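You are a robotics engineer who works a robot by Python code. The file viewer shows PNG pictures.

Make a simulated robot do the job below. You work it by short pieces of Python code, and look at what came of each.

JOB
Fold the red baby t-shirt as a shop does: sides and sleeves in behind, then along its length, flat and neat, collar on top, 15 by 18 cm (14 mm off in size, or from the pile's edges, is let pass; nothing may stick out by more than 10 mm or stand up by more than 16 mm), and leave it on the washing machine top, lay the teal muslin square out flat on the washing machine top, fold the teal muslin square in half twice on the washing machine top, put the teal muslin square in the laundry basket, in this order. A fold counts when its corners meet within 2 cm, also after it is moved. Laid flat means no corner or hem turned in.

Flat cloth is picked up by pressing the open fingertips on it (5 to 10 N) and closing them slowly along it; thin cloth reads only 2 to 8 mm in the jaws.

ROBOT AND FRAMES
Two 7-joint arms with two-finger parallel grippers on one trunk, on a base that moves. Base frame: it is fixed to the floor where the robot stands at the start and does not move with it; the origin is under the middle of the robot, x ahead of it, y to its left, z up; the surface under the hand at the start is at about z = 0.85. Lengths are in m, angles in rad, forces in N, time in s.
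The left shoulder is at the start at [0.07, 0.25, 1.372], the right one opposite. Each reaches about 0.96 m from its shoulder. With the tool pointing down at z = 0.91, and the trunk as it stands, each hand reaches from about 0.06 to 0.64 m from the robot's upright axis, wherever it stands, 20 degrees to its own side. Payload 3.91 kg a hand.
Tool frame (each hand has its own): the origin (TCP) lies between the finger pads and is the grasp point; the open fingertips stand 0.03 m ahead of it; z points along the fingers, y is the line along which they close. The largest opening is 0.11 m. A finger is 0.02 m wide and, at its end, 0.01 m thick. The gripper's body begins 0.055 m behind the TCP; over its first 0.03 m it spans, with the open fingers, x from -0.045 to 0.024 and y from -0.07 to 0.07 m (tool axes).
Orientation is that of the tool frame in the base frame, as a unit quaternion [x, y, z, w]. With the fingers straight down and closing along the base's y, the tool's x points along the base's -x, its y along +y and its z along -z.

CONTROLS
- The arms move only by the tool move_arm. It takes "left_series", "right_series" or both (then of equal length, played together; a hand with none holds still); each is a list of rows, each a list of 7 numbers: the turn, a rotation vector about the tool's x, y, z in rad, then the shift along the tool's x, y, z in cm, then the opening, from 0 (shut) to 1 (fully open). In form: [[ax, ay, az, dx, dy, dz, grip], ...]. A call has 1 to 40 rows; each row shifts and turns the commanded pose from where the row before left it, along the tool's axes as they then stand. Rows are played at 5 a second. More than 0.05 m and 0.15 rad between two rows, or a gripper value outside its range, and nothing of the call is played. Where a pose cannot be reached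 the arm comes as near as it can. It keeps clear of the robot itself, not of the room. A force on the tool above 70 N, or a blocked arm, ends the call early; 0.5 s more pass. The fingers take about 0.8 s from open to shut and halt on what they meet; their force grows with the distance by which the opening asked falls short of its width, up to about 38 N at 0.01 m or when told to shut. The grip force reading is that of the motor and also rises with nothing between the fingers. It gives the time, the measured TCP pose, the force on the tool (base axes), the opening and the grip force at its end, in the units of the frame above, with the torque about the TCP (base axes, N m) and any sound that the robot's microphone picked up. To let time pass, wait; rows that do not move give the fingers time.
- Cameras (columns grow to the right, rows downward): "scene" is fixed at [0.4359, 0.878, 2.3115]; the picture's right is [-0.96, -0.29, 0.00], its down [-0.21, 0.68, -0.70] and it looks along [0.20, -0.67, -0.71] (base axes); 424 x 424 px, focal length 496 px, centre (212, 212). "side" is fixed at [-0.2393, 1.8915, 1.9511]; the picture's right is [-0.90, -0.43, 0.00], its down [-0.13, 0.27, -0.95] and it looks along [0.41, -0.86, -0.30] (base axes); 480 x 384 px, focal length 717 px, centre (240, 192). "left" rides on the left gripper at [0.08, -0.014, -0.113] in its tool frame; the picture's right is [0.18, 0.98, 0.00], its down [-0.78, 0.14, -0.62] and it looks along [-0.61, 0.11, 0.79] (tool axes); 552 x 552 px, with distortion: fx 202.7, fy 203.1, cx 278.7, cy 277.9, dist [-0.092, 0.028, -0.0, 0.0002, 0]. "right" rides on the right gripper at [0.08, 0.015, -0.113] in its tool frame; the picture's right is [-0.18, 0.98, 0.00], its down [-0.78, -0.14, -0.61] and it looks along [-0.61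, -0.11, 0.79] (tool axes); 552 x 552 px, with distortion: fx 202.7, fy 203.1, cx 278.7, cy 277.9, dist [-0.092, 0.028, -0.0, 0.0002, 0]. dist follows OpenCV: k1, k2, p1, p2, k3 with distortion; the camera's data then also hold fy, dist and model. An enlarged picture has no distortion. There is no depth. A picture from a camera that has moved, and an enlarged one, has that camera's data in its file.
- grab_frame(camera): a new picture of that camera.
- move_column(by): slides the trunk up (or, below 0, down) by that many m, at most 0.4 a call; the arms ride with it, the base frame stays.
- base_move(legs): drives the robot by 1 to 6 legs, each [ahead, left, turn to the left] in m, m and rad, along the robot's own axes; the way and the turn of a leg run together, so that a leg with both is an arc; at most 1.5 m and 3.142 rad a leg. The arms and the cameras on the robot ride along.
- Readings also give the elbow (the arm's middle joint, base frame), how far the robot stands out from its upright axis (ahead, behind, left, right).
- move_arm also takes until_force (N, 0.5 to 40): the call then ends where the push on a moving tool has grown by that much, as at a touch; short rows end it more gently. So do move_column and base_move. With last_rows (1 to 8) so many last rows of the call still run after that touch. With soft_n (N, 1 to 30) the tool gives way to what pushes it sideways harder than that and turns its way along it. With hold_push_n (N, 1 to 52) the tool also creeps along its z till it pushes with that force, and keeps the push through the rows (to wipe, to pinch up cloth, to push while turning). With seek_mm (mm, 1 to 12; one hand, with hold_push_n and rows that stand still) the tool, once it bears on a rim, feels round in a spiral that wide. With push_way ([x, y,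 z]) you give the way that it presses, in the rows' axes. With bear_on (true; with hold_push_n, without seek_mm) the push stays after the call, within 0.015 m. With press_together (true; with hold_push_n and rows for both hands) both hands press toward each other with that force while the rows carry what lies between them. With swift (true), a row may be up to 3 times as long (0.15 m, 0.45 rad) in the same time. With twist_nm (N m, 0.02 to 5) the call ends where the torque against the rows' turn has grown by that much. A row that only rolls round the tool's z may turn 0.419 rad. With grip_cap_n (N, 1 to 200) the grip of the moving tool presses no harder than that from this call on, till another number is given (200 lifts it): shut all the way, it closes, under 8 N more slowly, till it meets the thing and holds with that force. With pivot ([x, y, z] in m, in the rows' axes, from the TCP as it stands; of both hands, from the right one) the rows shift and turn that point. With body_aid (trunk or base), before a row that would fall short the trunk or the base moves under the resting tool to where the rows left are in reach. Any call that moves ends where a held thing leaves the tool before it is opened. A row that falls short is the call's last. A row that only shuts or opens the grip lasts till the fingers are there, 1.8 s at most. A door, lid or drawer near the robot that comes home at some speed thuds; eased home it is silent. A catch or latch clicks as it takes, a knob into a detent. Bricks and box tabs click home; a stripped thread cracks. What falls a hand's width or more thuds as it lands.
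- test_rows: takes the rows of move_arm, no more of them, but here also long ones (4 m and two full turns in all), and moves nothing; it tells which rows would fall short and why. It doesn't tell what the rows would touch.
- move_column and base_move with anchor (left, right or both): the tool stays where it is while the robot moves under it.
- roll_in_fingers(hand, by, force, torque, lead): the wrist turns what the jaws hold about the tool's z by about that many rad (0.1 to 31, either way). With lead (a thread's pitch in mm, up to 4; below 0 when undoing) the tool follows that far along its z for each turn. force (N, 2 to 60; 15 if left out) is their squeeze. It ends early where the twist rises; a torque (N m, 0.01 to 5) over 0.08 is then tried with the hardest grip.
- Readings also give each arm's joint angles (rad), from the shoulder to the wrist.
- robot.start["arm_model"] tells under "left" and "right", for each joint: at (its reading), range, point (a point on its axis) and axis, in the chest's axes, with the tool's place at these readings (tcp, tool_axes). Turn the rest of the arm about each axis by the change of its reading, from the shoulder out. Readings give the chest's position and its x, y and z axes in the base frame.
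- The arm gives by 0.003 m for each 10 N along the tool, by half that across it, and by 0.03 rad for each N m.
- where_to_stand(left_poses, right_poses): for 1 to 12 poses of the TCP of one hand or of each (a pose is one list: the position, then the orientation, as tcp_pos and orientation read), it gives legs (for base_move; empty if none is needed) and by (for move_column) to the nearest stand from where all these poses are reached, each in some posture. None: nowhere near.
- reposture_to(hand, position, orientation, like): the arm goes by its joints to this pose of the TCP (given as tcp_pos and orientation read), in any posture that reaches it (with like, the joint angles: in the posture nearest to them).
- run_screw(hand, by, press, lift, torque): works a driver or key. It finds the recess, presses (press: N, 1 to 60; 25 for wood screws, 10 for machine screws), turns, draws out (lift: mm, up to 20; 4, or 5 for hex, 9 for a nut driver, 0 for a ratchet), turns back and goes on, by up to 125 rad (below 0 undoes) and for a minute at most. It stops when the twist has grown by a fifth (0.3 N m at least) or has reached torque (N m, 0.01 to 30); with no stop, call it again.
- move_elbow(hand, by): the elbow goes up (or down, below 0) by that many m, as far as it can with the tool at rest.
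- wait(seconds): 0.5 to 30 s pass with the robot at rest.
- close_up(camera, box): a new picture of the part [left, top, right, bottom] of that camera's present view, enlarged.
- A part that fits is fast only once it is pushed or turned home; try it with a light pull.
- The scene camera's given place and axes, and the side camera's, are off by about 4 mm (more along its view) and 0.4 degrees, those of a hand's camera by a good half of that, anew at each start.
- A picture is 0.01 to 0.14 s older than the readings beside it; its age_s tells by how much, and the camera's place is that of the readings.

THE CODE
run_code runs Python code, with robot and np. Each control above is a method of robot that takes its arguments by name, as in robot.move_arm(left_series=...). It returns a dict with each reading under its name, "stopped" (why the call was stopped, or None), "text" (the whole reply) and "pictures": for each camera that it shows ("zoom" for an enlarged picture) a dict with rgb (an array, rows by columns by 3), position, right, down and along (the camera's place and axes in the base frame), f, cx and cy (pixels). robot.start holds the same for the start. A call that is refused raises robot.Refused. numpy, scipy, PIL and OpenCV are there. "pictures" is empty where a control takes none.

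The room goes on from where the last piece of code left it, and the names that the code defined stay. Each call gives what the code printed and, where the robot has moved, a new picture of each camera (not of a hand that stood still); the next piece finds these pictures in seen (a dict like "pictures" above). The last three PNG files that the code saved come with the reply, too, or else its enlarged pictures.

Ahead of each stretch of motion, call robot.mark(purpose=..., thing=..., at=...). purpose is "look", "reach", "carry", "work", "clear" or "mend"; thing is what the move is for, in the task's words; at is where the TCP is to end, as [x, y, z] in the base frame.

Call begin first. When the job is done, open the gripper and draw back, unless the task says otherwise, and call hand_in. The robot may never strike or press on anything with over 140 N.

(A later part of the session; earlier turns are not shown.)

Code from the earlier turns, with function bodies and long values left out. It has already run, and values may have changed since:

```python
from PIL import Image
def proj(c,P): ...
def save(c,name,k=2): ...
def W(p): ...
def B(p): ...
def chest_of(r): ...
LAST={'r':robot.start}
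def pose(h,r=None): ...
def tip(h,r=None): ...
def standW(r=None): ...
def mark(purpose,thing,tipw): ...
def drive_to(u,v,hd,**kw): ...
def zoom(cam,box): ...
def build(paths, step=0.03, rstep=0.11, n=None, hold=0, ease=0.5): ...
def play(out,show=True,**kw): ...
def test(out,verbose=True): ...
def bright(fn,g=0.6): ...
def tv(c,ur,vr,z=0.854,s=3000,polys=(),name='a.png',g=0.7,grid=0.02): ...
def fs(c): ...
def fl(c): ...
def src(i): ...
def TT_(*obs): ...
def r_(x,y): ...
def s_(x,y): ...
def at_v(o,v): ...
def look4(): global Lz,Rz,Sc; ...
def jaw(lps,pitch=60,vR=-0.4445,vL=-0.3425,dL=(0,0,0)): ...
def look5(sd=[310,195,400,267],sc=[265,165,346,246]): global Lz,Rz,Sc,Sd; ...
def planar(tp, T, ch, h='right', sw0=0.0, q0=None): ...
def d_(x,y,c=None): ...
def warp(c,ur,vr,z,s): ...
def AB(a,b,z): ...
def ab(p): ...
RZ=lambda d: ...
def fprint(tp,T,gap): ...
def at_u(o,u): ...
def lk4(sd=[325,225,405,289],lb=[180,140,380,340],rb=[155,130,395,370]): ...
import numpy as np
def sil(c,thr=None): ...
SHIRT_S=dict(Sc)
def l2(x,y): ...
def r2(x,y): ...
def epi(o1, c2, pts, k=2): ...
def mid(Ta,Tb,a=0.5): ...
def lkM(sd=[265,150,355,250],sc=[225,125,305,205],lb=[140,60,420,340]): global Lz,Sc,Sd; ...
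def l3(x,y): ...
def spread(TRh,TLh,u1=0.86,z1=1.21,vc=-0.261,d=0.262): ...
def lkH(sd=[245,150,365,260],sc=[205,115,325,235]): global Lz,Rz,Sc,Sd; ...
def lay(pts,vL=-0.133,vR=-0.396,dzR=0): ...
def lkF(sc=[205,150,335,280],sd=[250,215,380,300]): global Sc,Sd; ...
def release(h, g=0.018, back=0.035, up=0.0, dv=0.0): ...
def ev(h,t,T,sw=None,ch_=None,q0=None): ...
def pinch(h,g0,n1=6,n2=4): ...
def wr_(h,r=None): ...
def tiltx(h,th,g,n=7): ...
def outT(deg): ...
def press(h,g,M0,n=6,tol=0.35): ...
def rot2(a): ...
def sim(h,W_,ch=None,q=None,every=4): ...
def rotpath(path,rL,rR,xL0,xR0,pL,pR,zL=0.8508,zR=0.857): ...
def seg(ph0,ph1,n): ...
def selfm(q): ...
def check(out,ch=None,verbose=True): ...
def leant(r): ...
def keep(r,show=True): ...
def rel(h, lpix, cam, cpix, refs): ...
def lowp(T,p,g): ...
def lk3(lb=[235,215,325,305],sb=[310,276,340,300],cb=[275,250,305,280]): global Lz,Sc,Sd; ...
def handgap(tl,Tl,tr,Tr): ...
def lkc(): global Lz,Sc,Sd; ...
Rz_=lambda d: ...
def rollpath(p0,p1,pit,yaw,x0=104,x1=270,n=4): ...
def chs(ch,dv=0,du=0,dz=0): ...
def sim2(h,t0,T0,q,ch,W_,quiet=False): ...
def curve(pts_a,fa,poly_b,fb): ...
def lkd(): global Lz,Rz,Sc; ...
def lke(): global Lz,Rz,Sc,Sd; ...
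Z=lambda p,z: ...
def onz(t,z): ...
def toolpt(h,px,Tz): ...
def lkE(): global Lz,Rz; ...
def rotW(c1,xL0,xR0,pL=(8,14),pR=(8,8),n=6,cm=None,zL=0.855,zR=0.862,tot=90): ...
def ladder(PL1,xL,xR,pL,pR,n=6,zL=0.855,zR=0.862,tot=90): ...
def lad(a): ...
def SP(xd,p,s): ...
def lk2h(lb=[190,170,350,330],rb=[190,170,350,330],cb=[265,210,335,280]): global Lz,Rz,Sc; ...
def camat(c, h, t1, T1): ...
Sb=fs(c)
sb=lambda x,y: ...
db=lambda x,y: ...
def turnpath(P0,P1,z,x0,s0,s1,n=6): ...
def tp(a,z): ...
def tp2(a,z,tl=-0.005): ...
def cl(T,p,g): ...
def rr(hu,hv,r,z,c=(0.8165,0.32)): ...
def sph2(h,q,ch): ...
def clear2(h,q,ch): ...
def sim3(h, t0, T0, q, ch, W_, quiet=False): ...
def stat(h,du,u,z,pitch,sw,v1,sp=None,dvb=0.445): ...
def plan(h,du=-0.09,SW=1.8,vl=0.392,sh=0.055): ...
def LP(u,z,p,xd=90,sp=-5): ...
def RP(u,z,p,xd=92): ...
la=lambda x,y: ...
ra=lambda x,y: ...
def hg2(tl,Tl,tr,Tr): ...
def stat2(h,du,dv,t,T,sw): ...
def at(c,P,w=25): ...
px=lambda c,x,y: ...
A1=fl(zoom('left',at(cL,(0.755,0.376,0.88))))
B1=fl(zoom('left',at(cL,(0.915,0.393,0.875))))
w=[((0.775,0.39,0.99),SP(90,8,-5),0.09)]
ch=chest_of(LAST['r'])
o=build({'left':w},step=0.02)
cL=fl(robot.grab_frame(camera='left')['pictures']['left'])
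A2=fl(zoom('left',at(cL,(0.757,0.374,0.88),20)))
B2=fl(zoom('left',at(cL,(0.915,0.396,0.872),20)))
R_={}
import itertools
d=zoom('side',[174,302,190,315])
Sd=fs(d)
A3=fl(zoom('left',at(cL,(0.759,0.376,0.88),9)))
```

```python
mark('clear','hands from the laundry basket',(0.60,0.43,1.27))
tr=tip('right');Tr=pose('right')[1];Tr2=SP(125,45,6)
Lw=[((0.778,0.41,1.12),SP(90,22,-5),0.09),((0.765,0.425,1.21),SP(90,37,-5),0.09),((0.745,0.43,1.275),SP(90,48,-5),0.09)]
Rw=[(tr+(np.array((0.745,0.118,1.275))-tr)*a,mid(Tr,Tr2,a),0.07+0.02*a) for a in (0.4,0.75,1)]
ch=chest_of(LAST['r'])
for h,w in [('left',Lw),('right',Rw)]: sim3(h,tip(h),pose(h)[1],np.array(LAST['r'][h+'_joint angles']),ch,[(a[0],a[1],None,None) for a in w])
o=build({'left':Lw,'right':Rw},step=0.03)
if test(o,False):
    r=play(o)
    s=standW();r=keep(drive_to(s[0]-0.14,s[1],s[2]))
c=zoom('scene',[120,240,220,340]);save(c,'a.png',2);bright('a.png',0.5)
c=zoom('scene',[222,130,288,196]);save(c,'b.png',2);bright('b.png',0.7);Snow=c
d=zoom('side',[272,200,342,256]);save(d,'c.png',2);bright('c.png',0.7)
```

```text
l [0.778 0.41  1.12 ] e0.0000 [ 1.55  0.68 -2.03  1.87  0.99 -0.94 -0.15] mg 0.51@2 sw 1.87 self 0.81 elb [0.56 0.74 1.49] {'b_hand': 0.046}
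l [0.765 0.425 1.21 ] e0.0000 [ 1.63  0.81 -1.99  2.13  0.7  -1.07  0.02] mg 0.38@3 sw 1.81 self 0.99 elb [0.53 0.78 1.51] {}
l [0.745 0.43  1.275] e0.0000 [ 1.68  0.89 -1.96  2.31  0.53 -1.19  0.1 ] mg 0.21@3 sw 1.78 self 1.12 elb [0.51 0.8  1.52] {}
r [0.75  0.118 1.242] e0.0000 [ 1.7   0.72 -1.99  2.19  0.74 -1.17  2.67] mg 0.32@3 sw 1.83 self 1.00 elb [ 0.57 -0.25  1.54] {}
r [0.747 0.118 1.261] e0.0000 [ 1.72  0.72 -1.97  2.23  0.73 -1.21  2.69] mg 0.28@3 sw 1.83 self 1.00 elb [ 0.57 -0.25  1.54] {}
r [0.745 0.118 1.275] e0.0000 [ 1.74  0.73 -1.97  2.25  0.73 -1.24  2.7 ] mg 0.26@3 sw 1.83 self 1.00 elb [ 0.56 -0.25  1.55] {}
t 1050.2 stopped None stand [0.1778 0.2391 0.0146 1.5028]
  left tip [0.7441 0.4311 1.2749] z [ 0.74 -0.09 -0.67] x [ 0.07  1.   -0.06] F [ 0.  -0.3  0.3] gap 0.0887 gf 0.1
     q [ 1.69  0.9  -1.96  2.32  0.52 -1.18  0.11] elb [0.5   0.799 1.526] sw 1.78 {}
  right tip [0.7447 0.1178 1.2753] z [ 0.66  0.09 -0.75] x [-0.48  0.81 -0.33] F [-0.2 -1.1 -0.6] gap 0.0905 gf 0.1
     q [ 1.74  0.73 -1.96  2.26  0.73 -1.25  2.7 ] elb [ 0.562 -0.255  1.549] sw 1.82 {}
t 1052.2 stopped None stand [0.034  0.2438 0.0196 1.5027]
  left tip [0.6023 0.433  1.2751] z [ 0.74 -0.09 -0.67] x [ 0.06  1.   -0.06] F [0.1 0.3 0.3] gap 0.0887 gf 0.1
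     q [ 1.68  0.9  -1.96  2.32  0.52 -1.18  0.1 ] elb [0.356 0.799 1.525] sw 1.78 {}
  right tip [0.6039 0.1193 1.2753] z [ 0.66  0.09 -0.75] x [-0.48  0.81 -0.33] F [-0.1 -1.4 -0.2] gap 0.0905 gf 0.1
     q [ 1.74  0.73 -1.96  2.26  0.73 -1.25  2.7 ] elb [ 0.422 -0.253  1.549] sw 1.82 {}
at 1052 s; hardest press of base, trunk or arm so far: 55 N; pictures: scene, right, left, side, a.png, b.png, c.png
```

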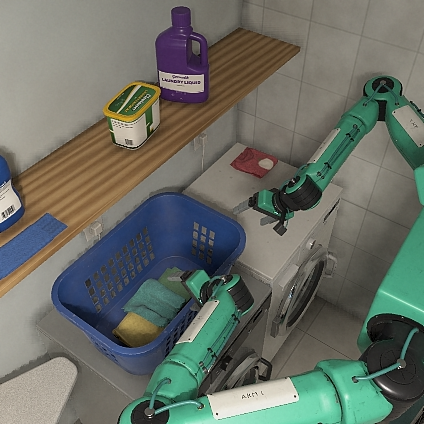

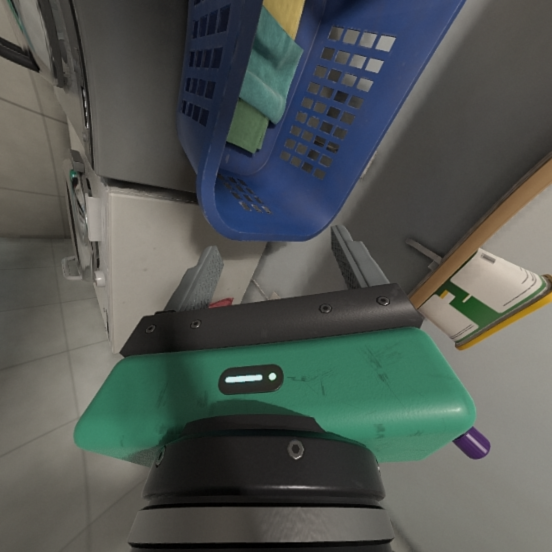

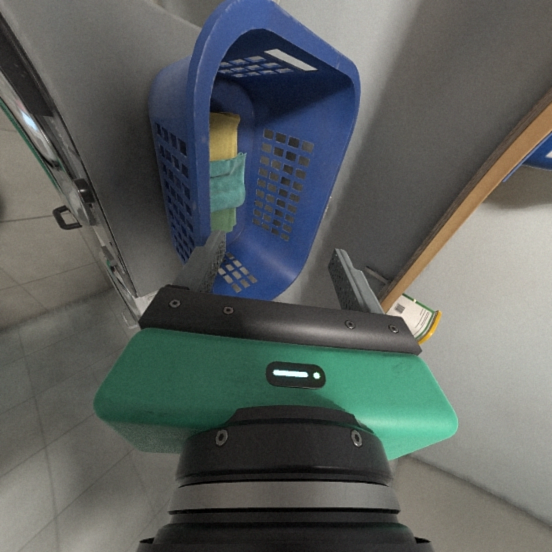

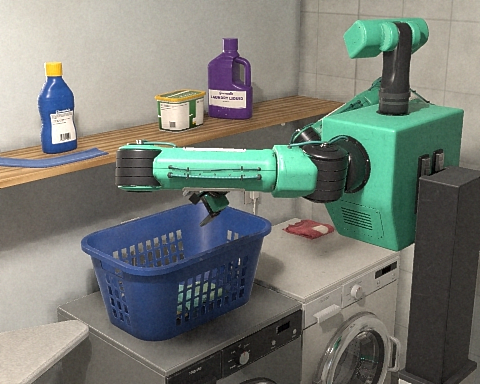

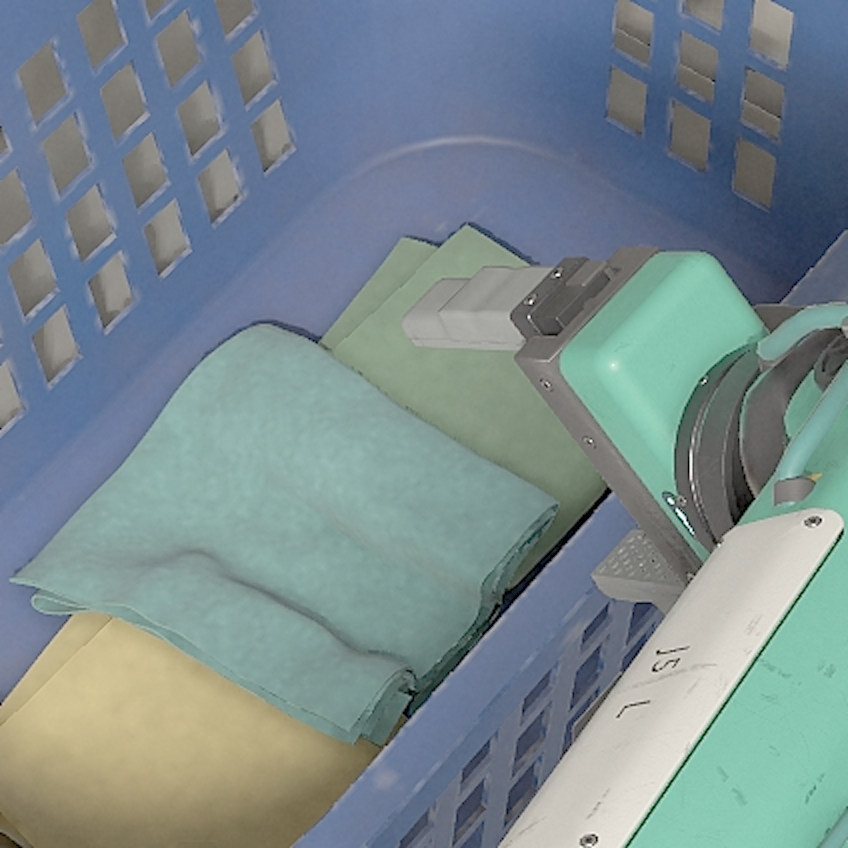

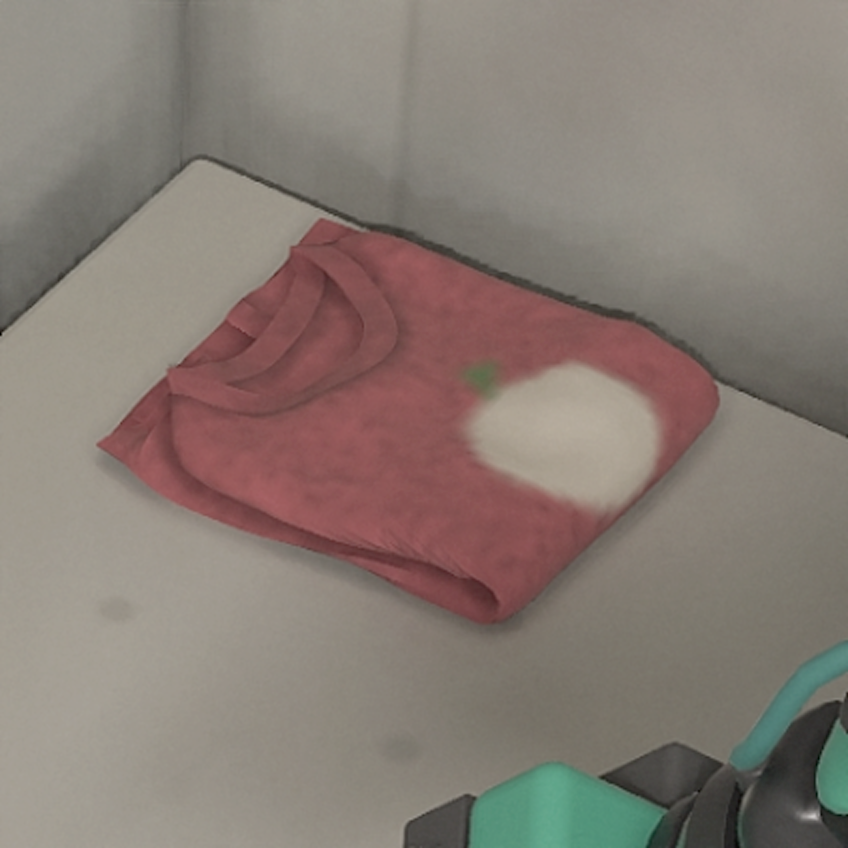

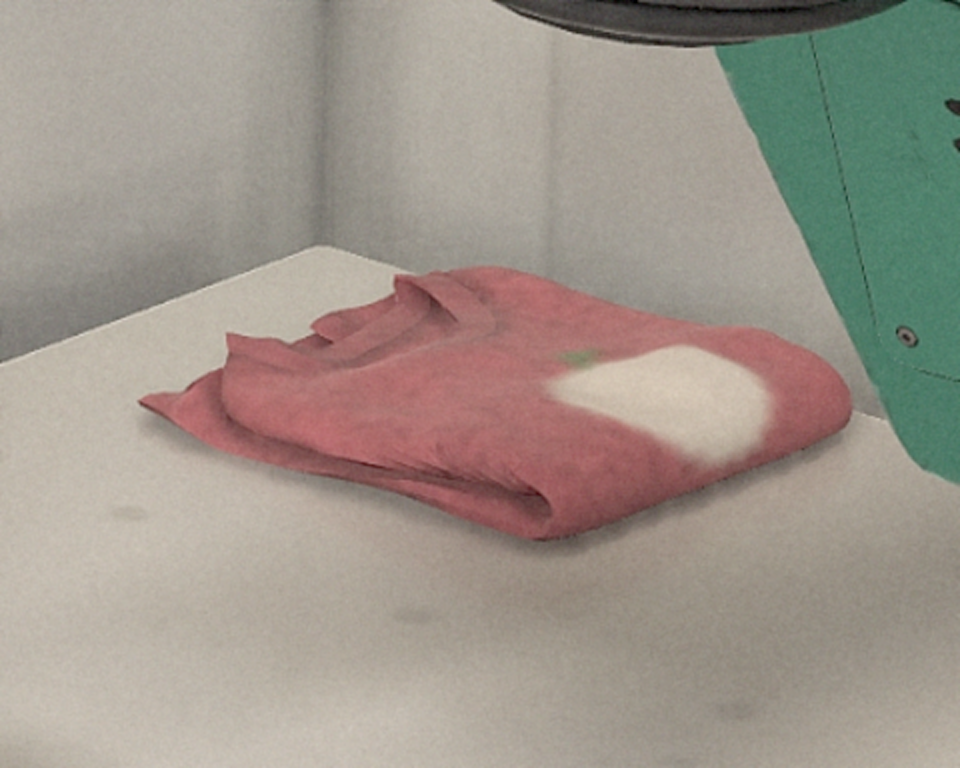

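```python
c=zoom('scene',[155,315,175,335]);save(c,'a.png',2);bright('a.png',0.5);Sc=fs(c)
for k,P in R_.items():
    if k[0]=='L': print(k,(np.array(proj(Sc,B(P))).ravel()*2).round(0))
d=zoom('side',[174,302,190,315]);save(d,'b.png',2);bright('b.png',0.45)
c=zoom('scene',[40,180,260,400]);Image.fromarray(((c['rgb'].astype(float)+Sb['rgb'])/2).astype(np.uint8)).resize((848,848),Image.LANCZOS).save('c.png')
print(type(SHIRT_S)); print(LAST['r']['text'][-200:])
```

```text
L1 [390. 469.]
L2 [339. 425.]
L3 [286. 459.]
L4 [262. 409.]
<class 'dict'>
.58]
chest position: [0.1158, 0.2154, 1.5027]
chest axes: [[0.9517, -0.307, -0.0029], [0.307, 0.9517, -0.0002], [0.0028, -0.0007, 1.0]]
hardest press of base, trunk or arm so far: 55 N
stops so far: 5
at 1052 s; hardest press of base, trunk or arm so far: 55 N; pictures: a.png, b.png, c.png
```

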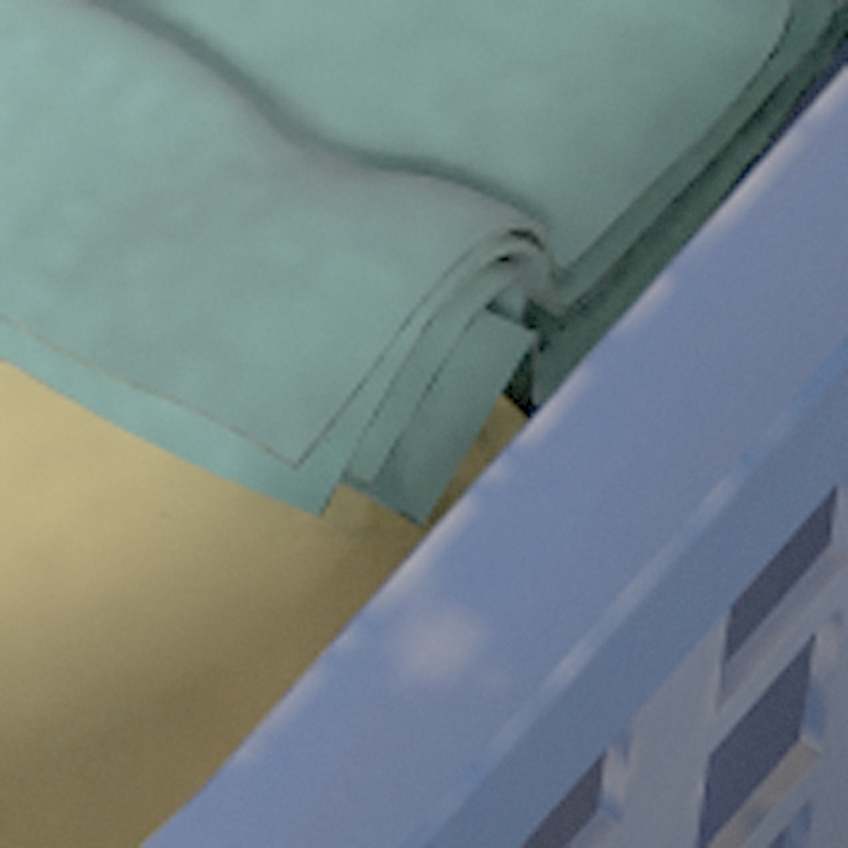

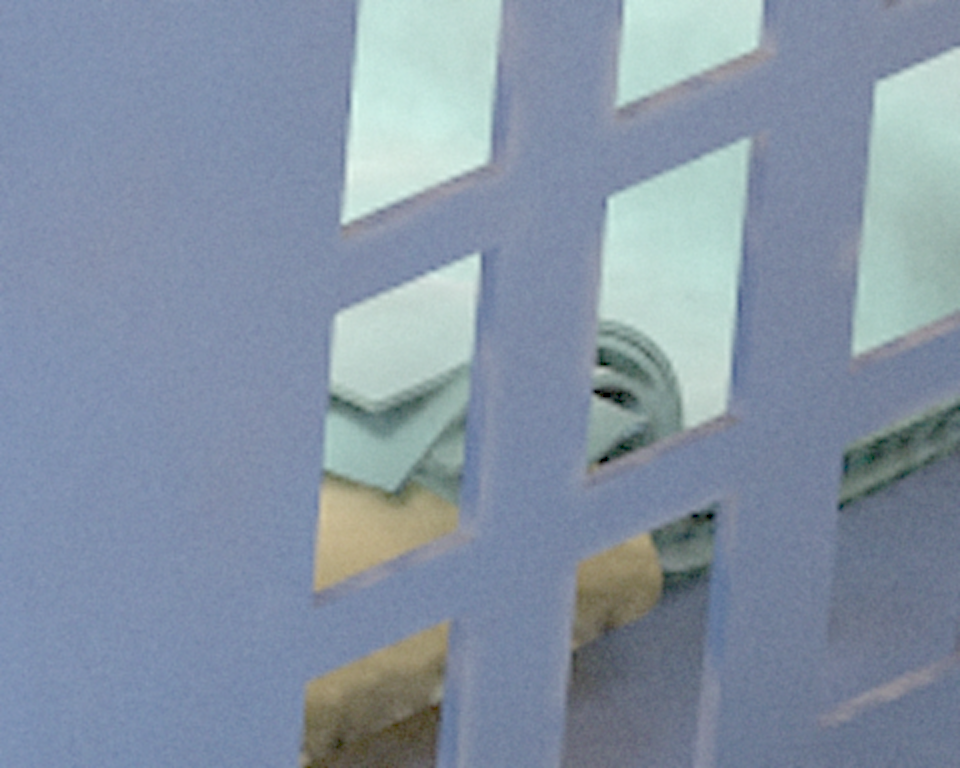

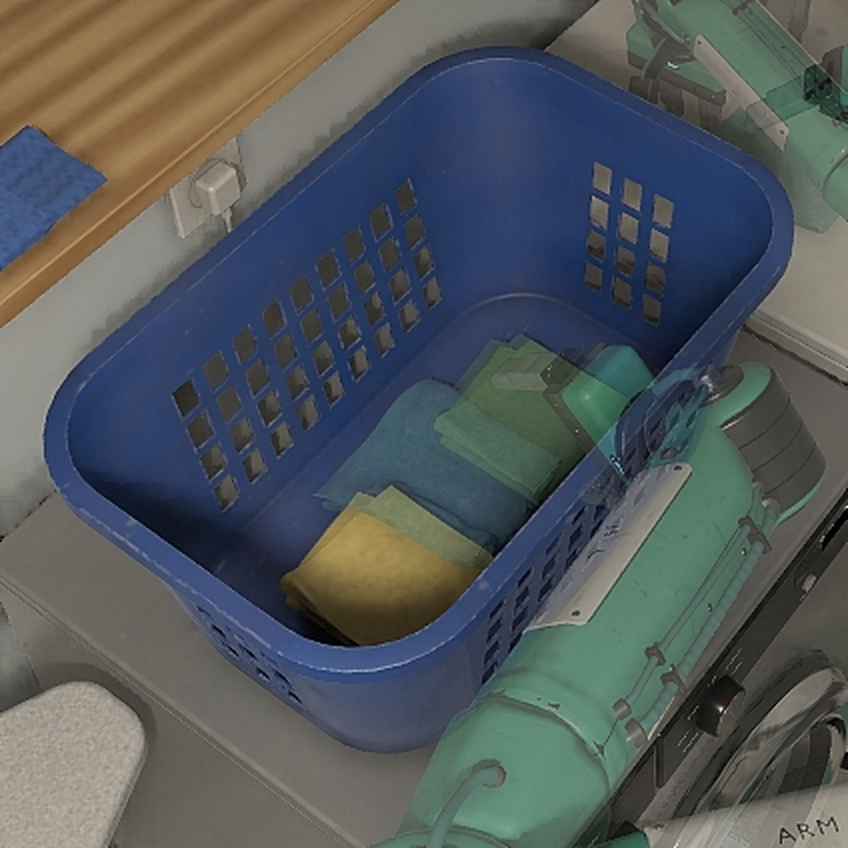

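Request:
hand_in()

```text
Handed in.
```

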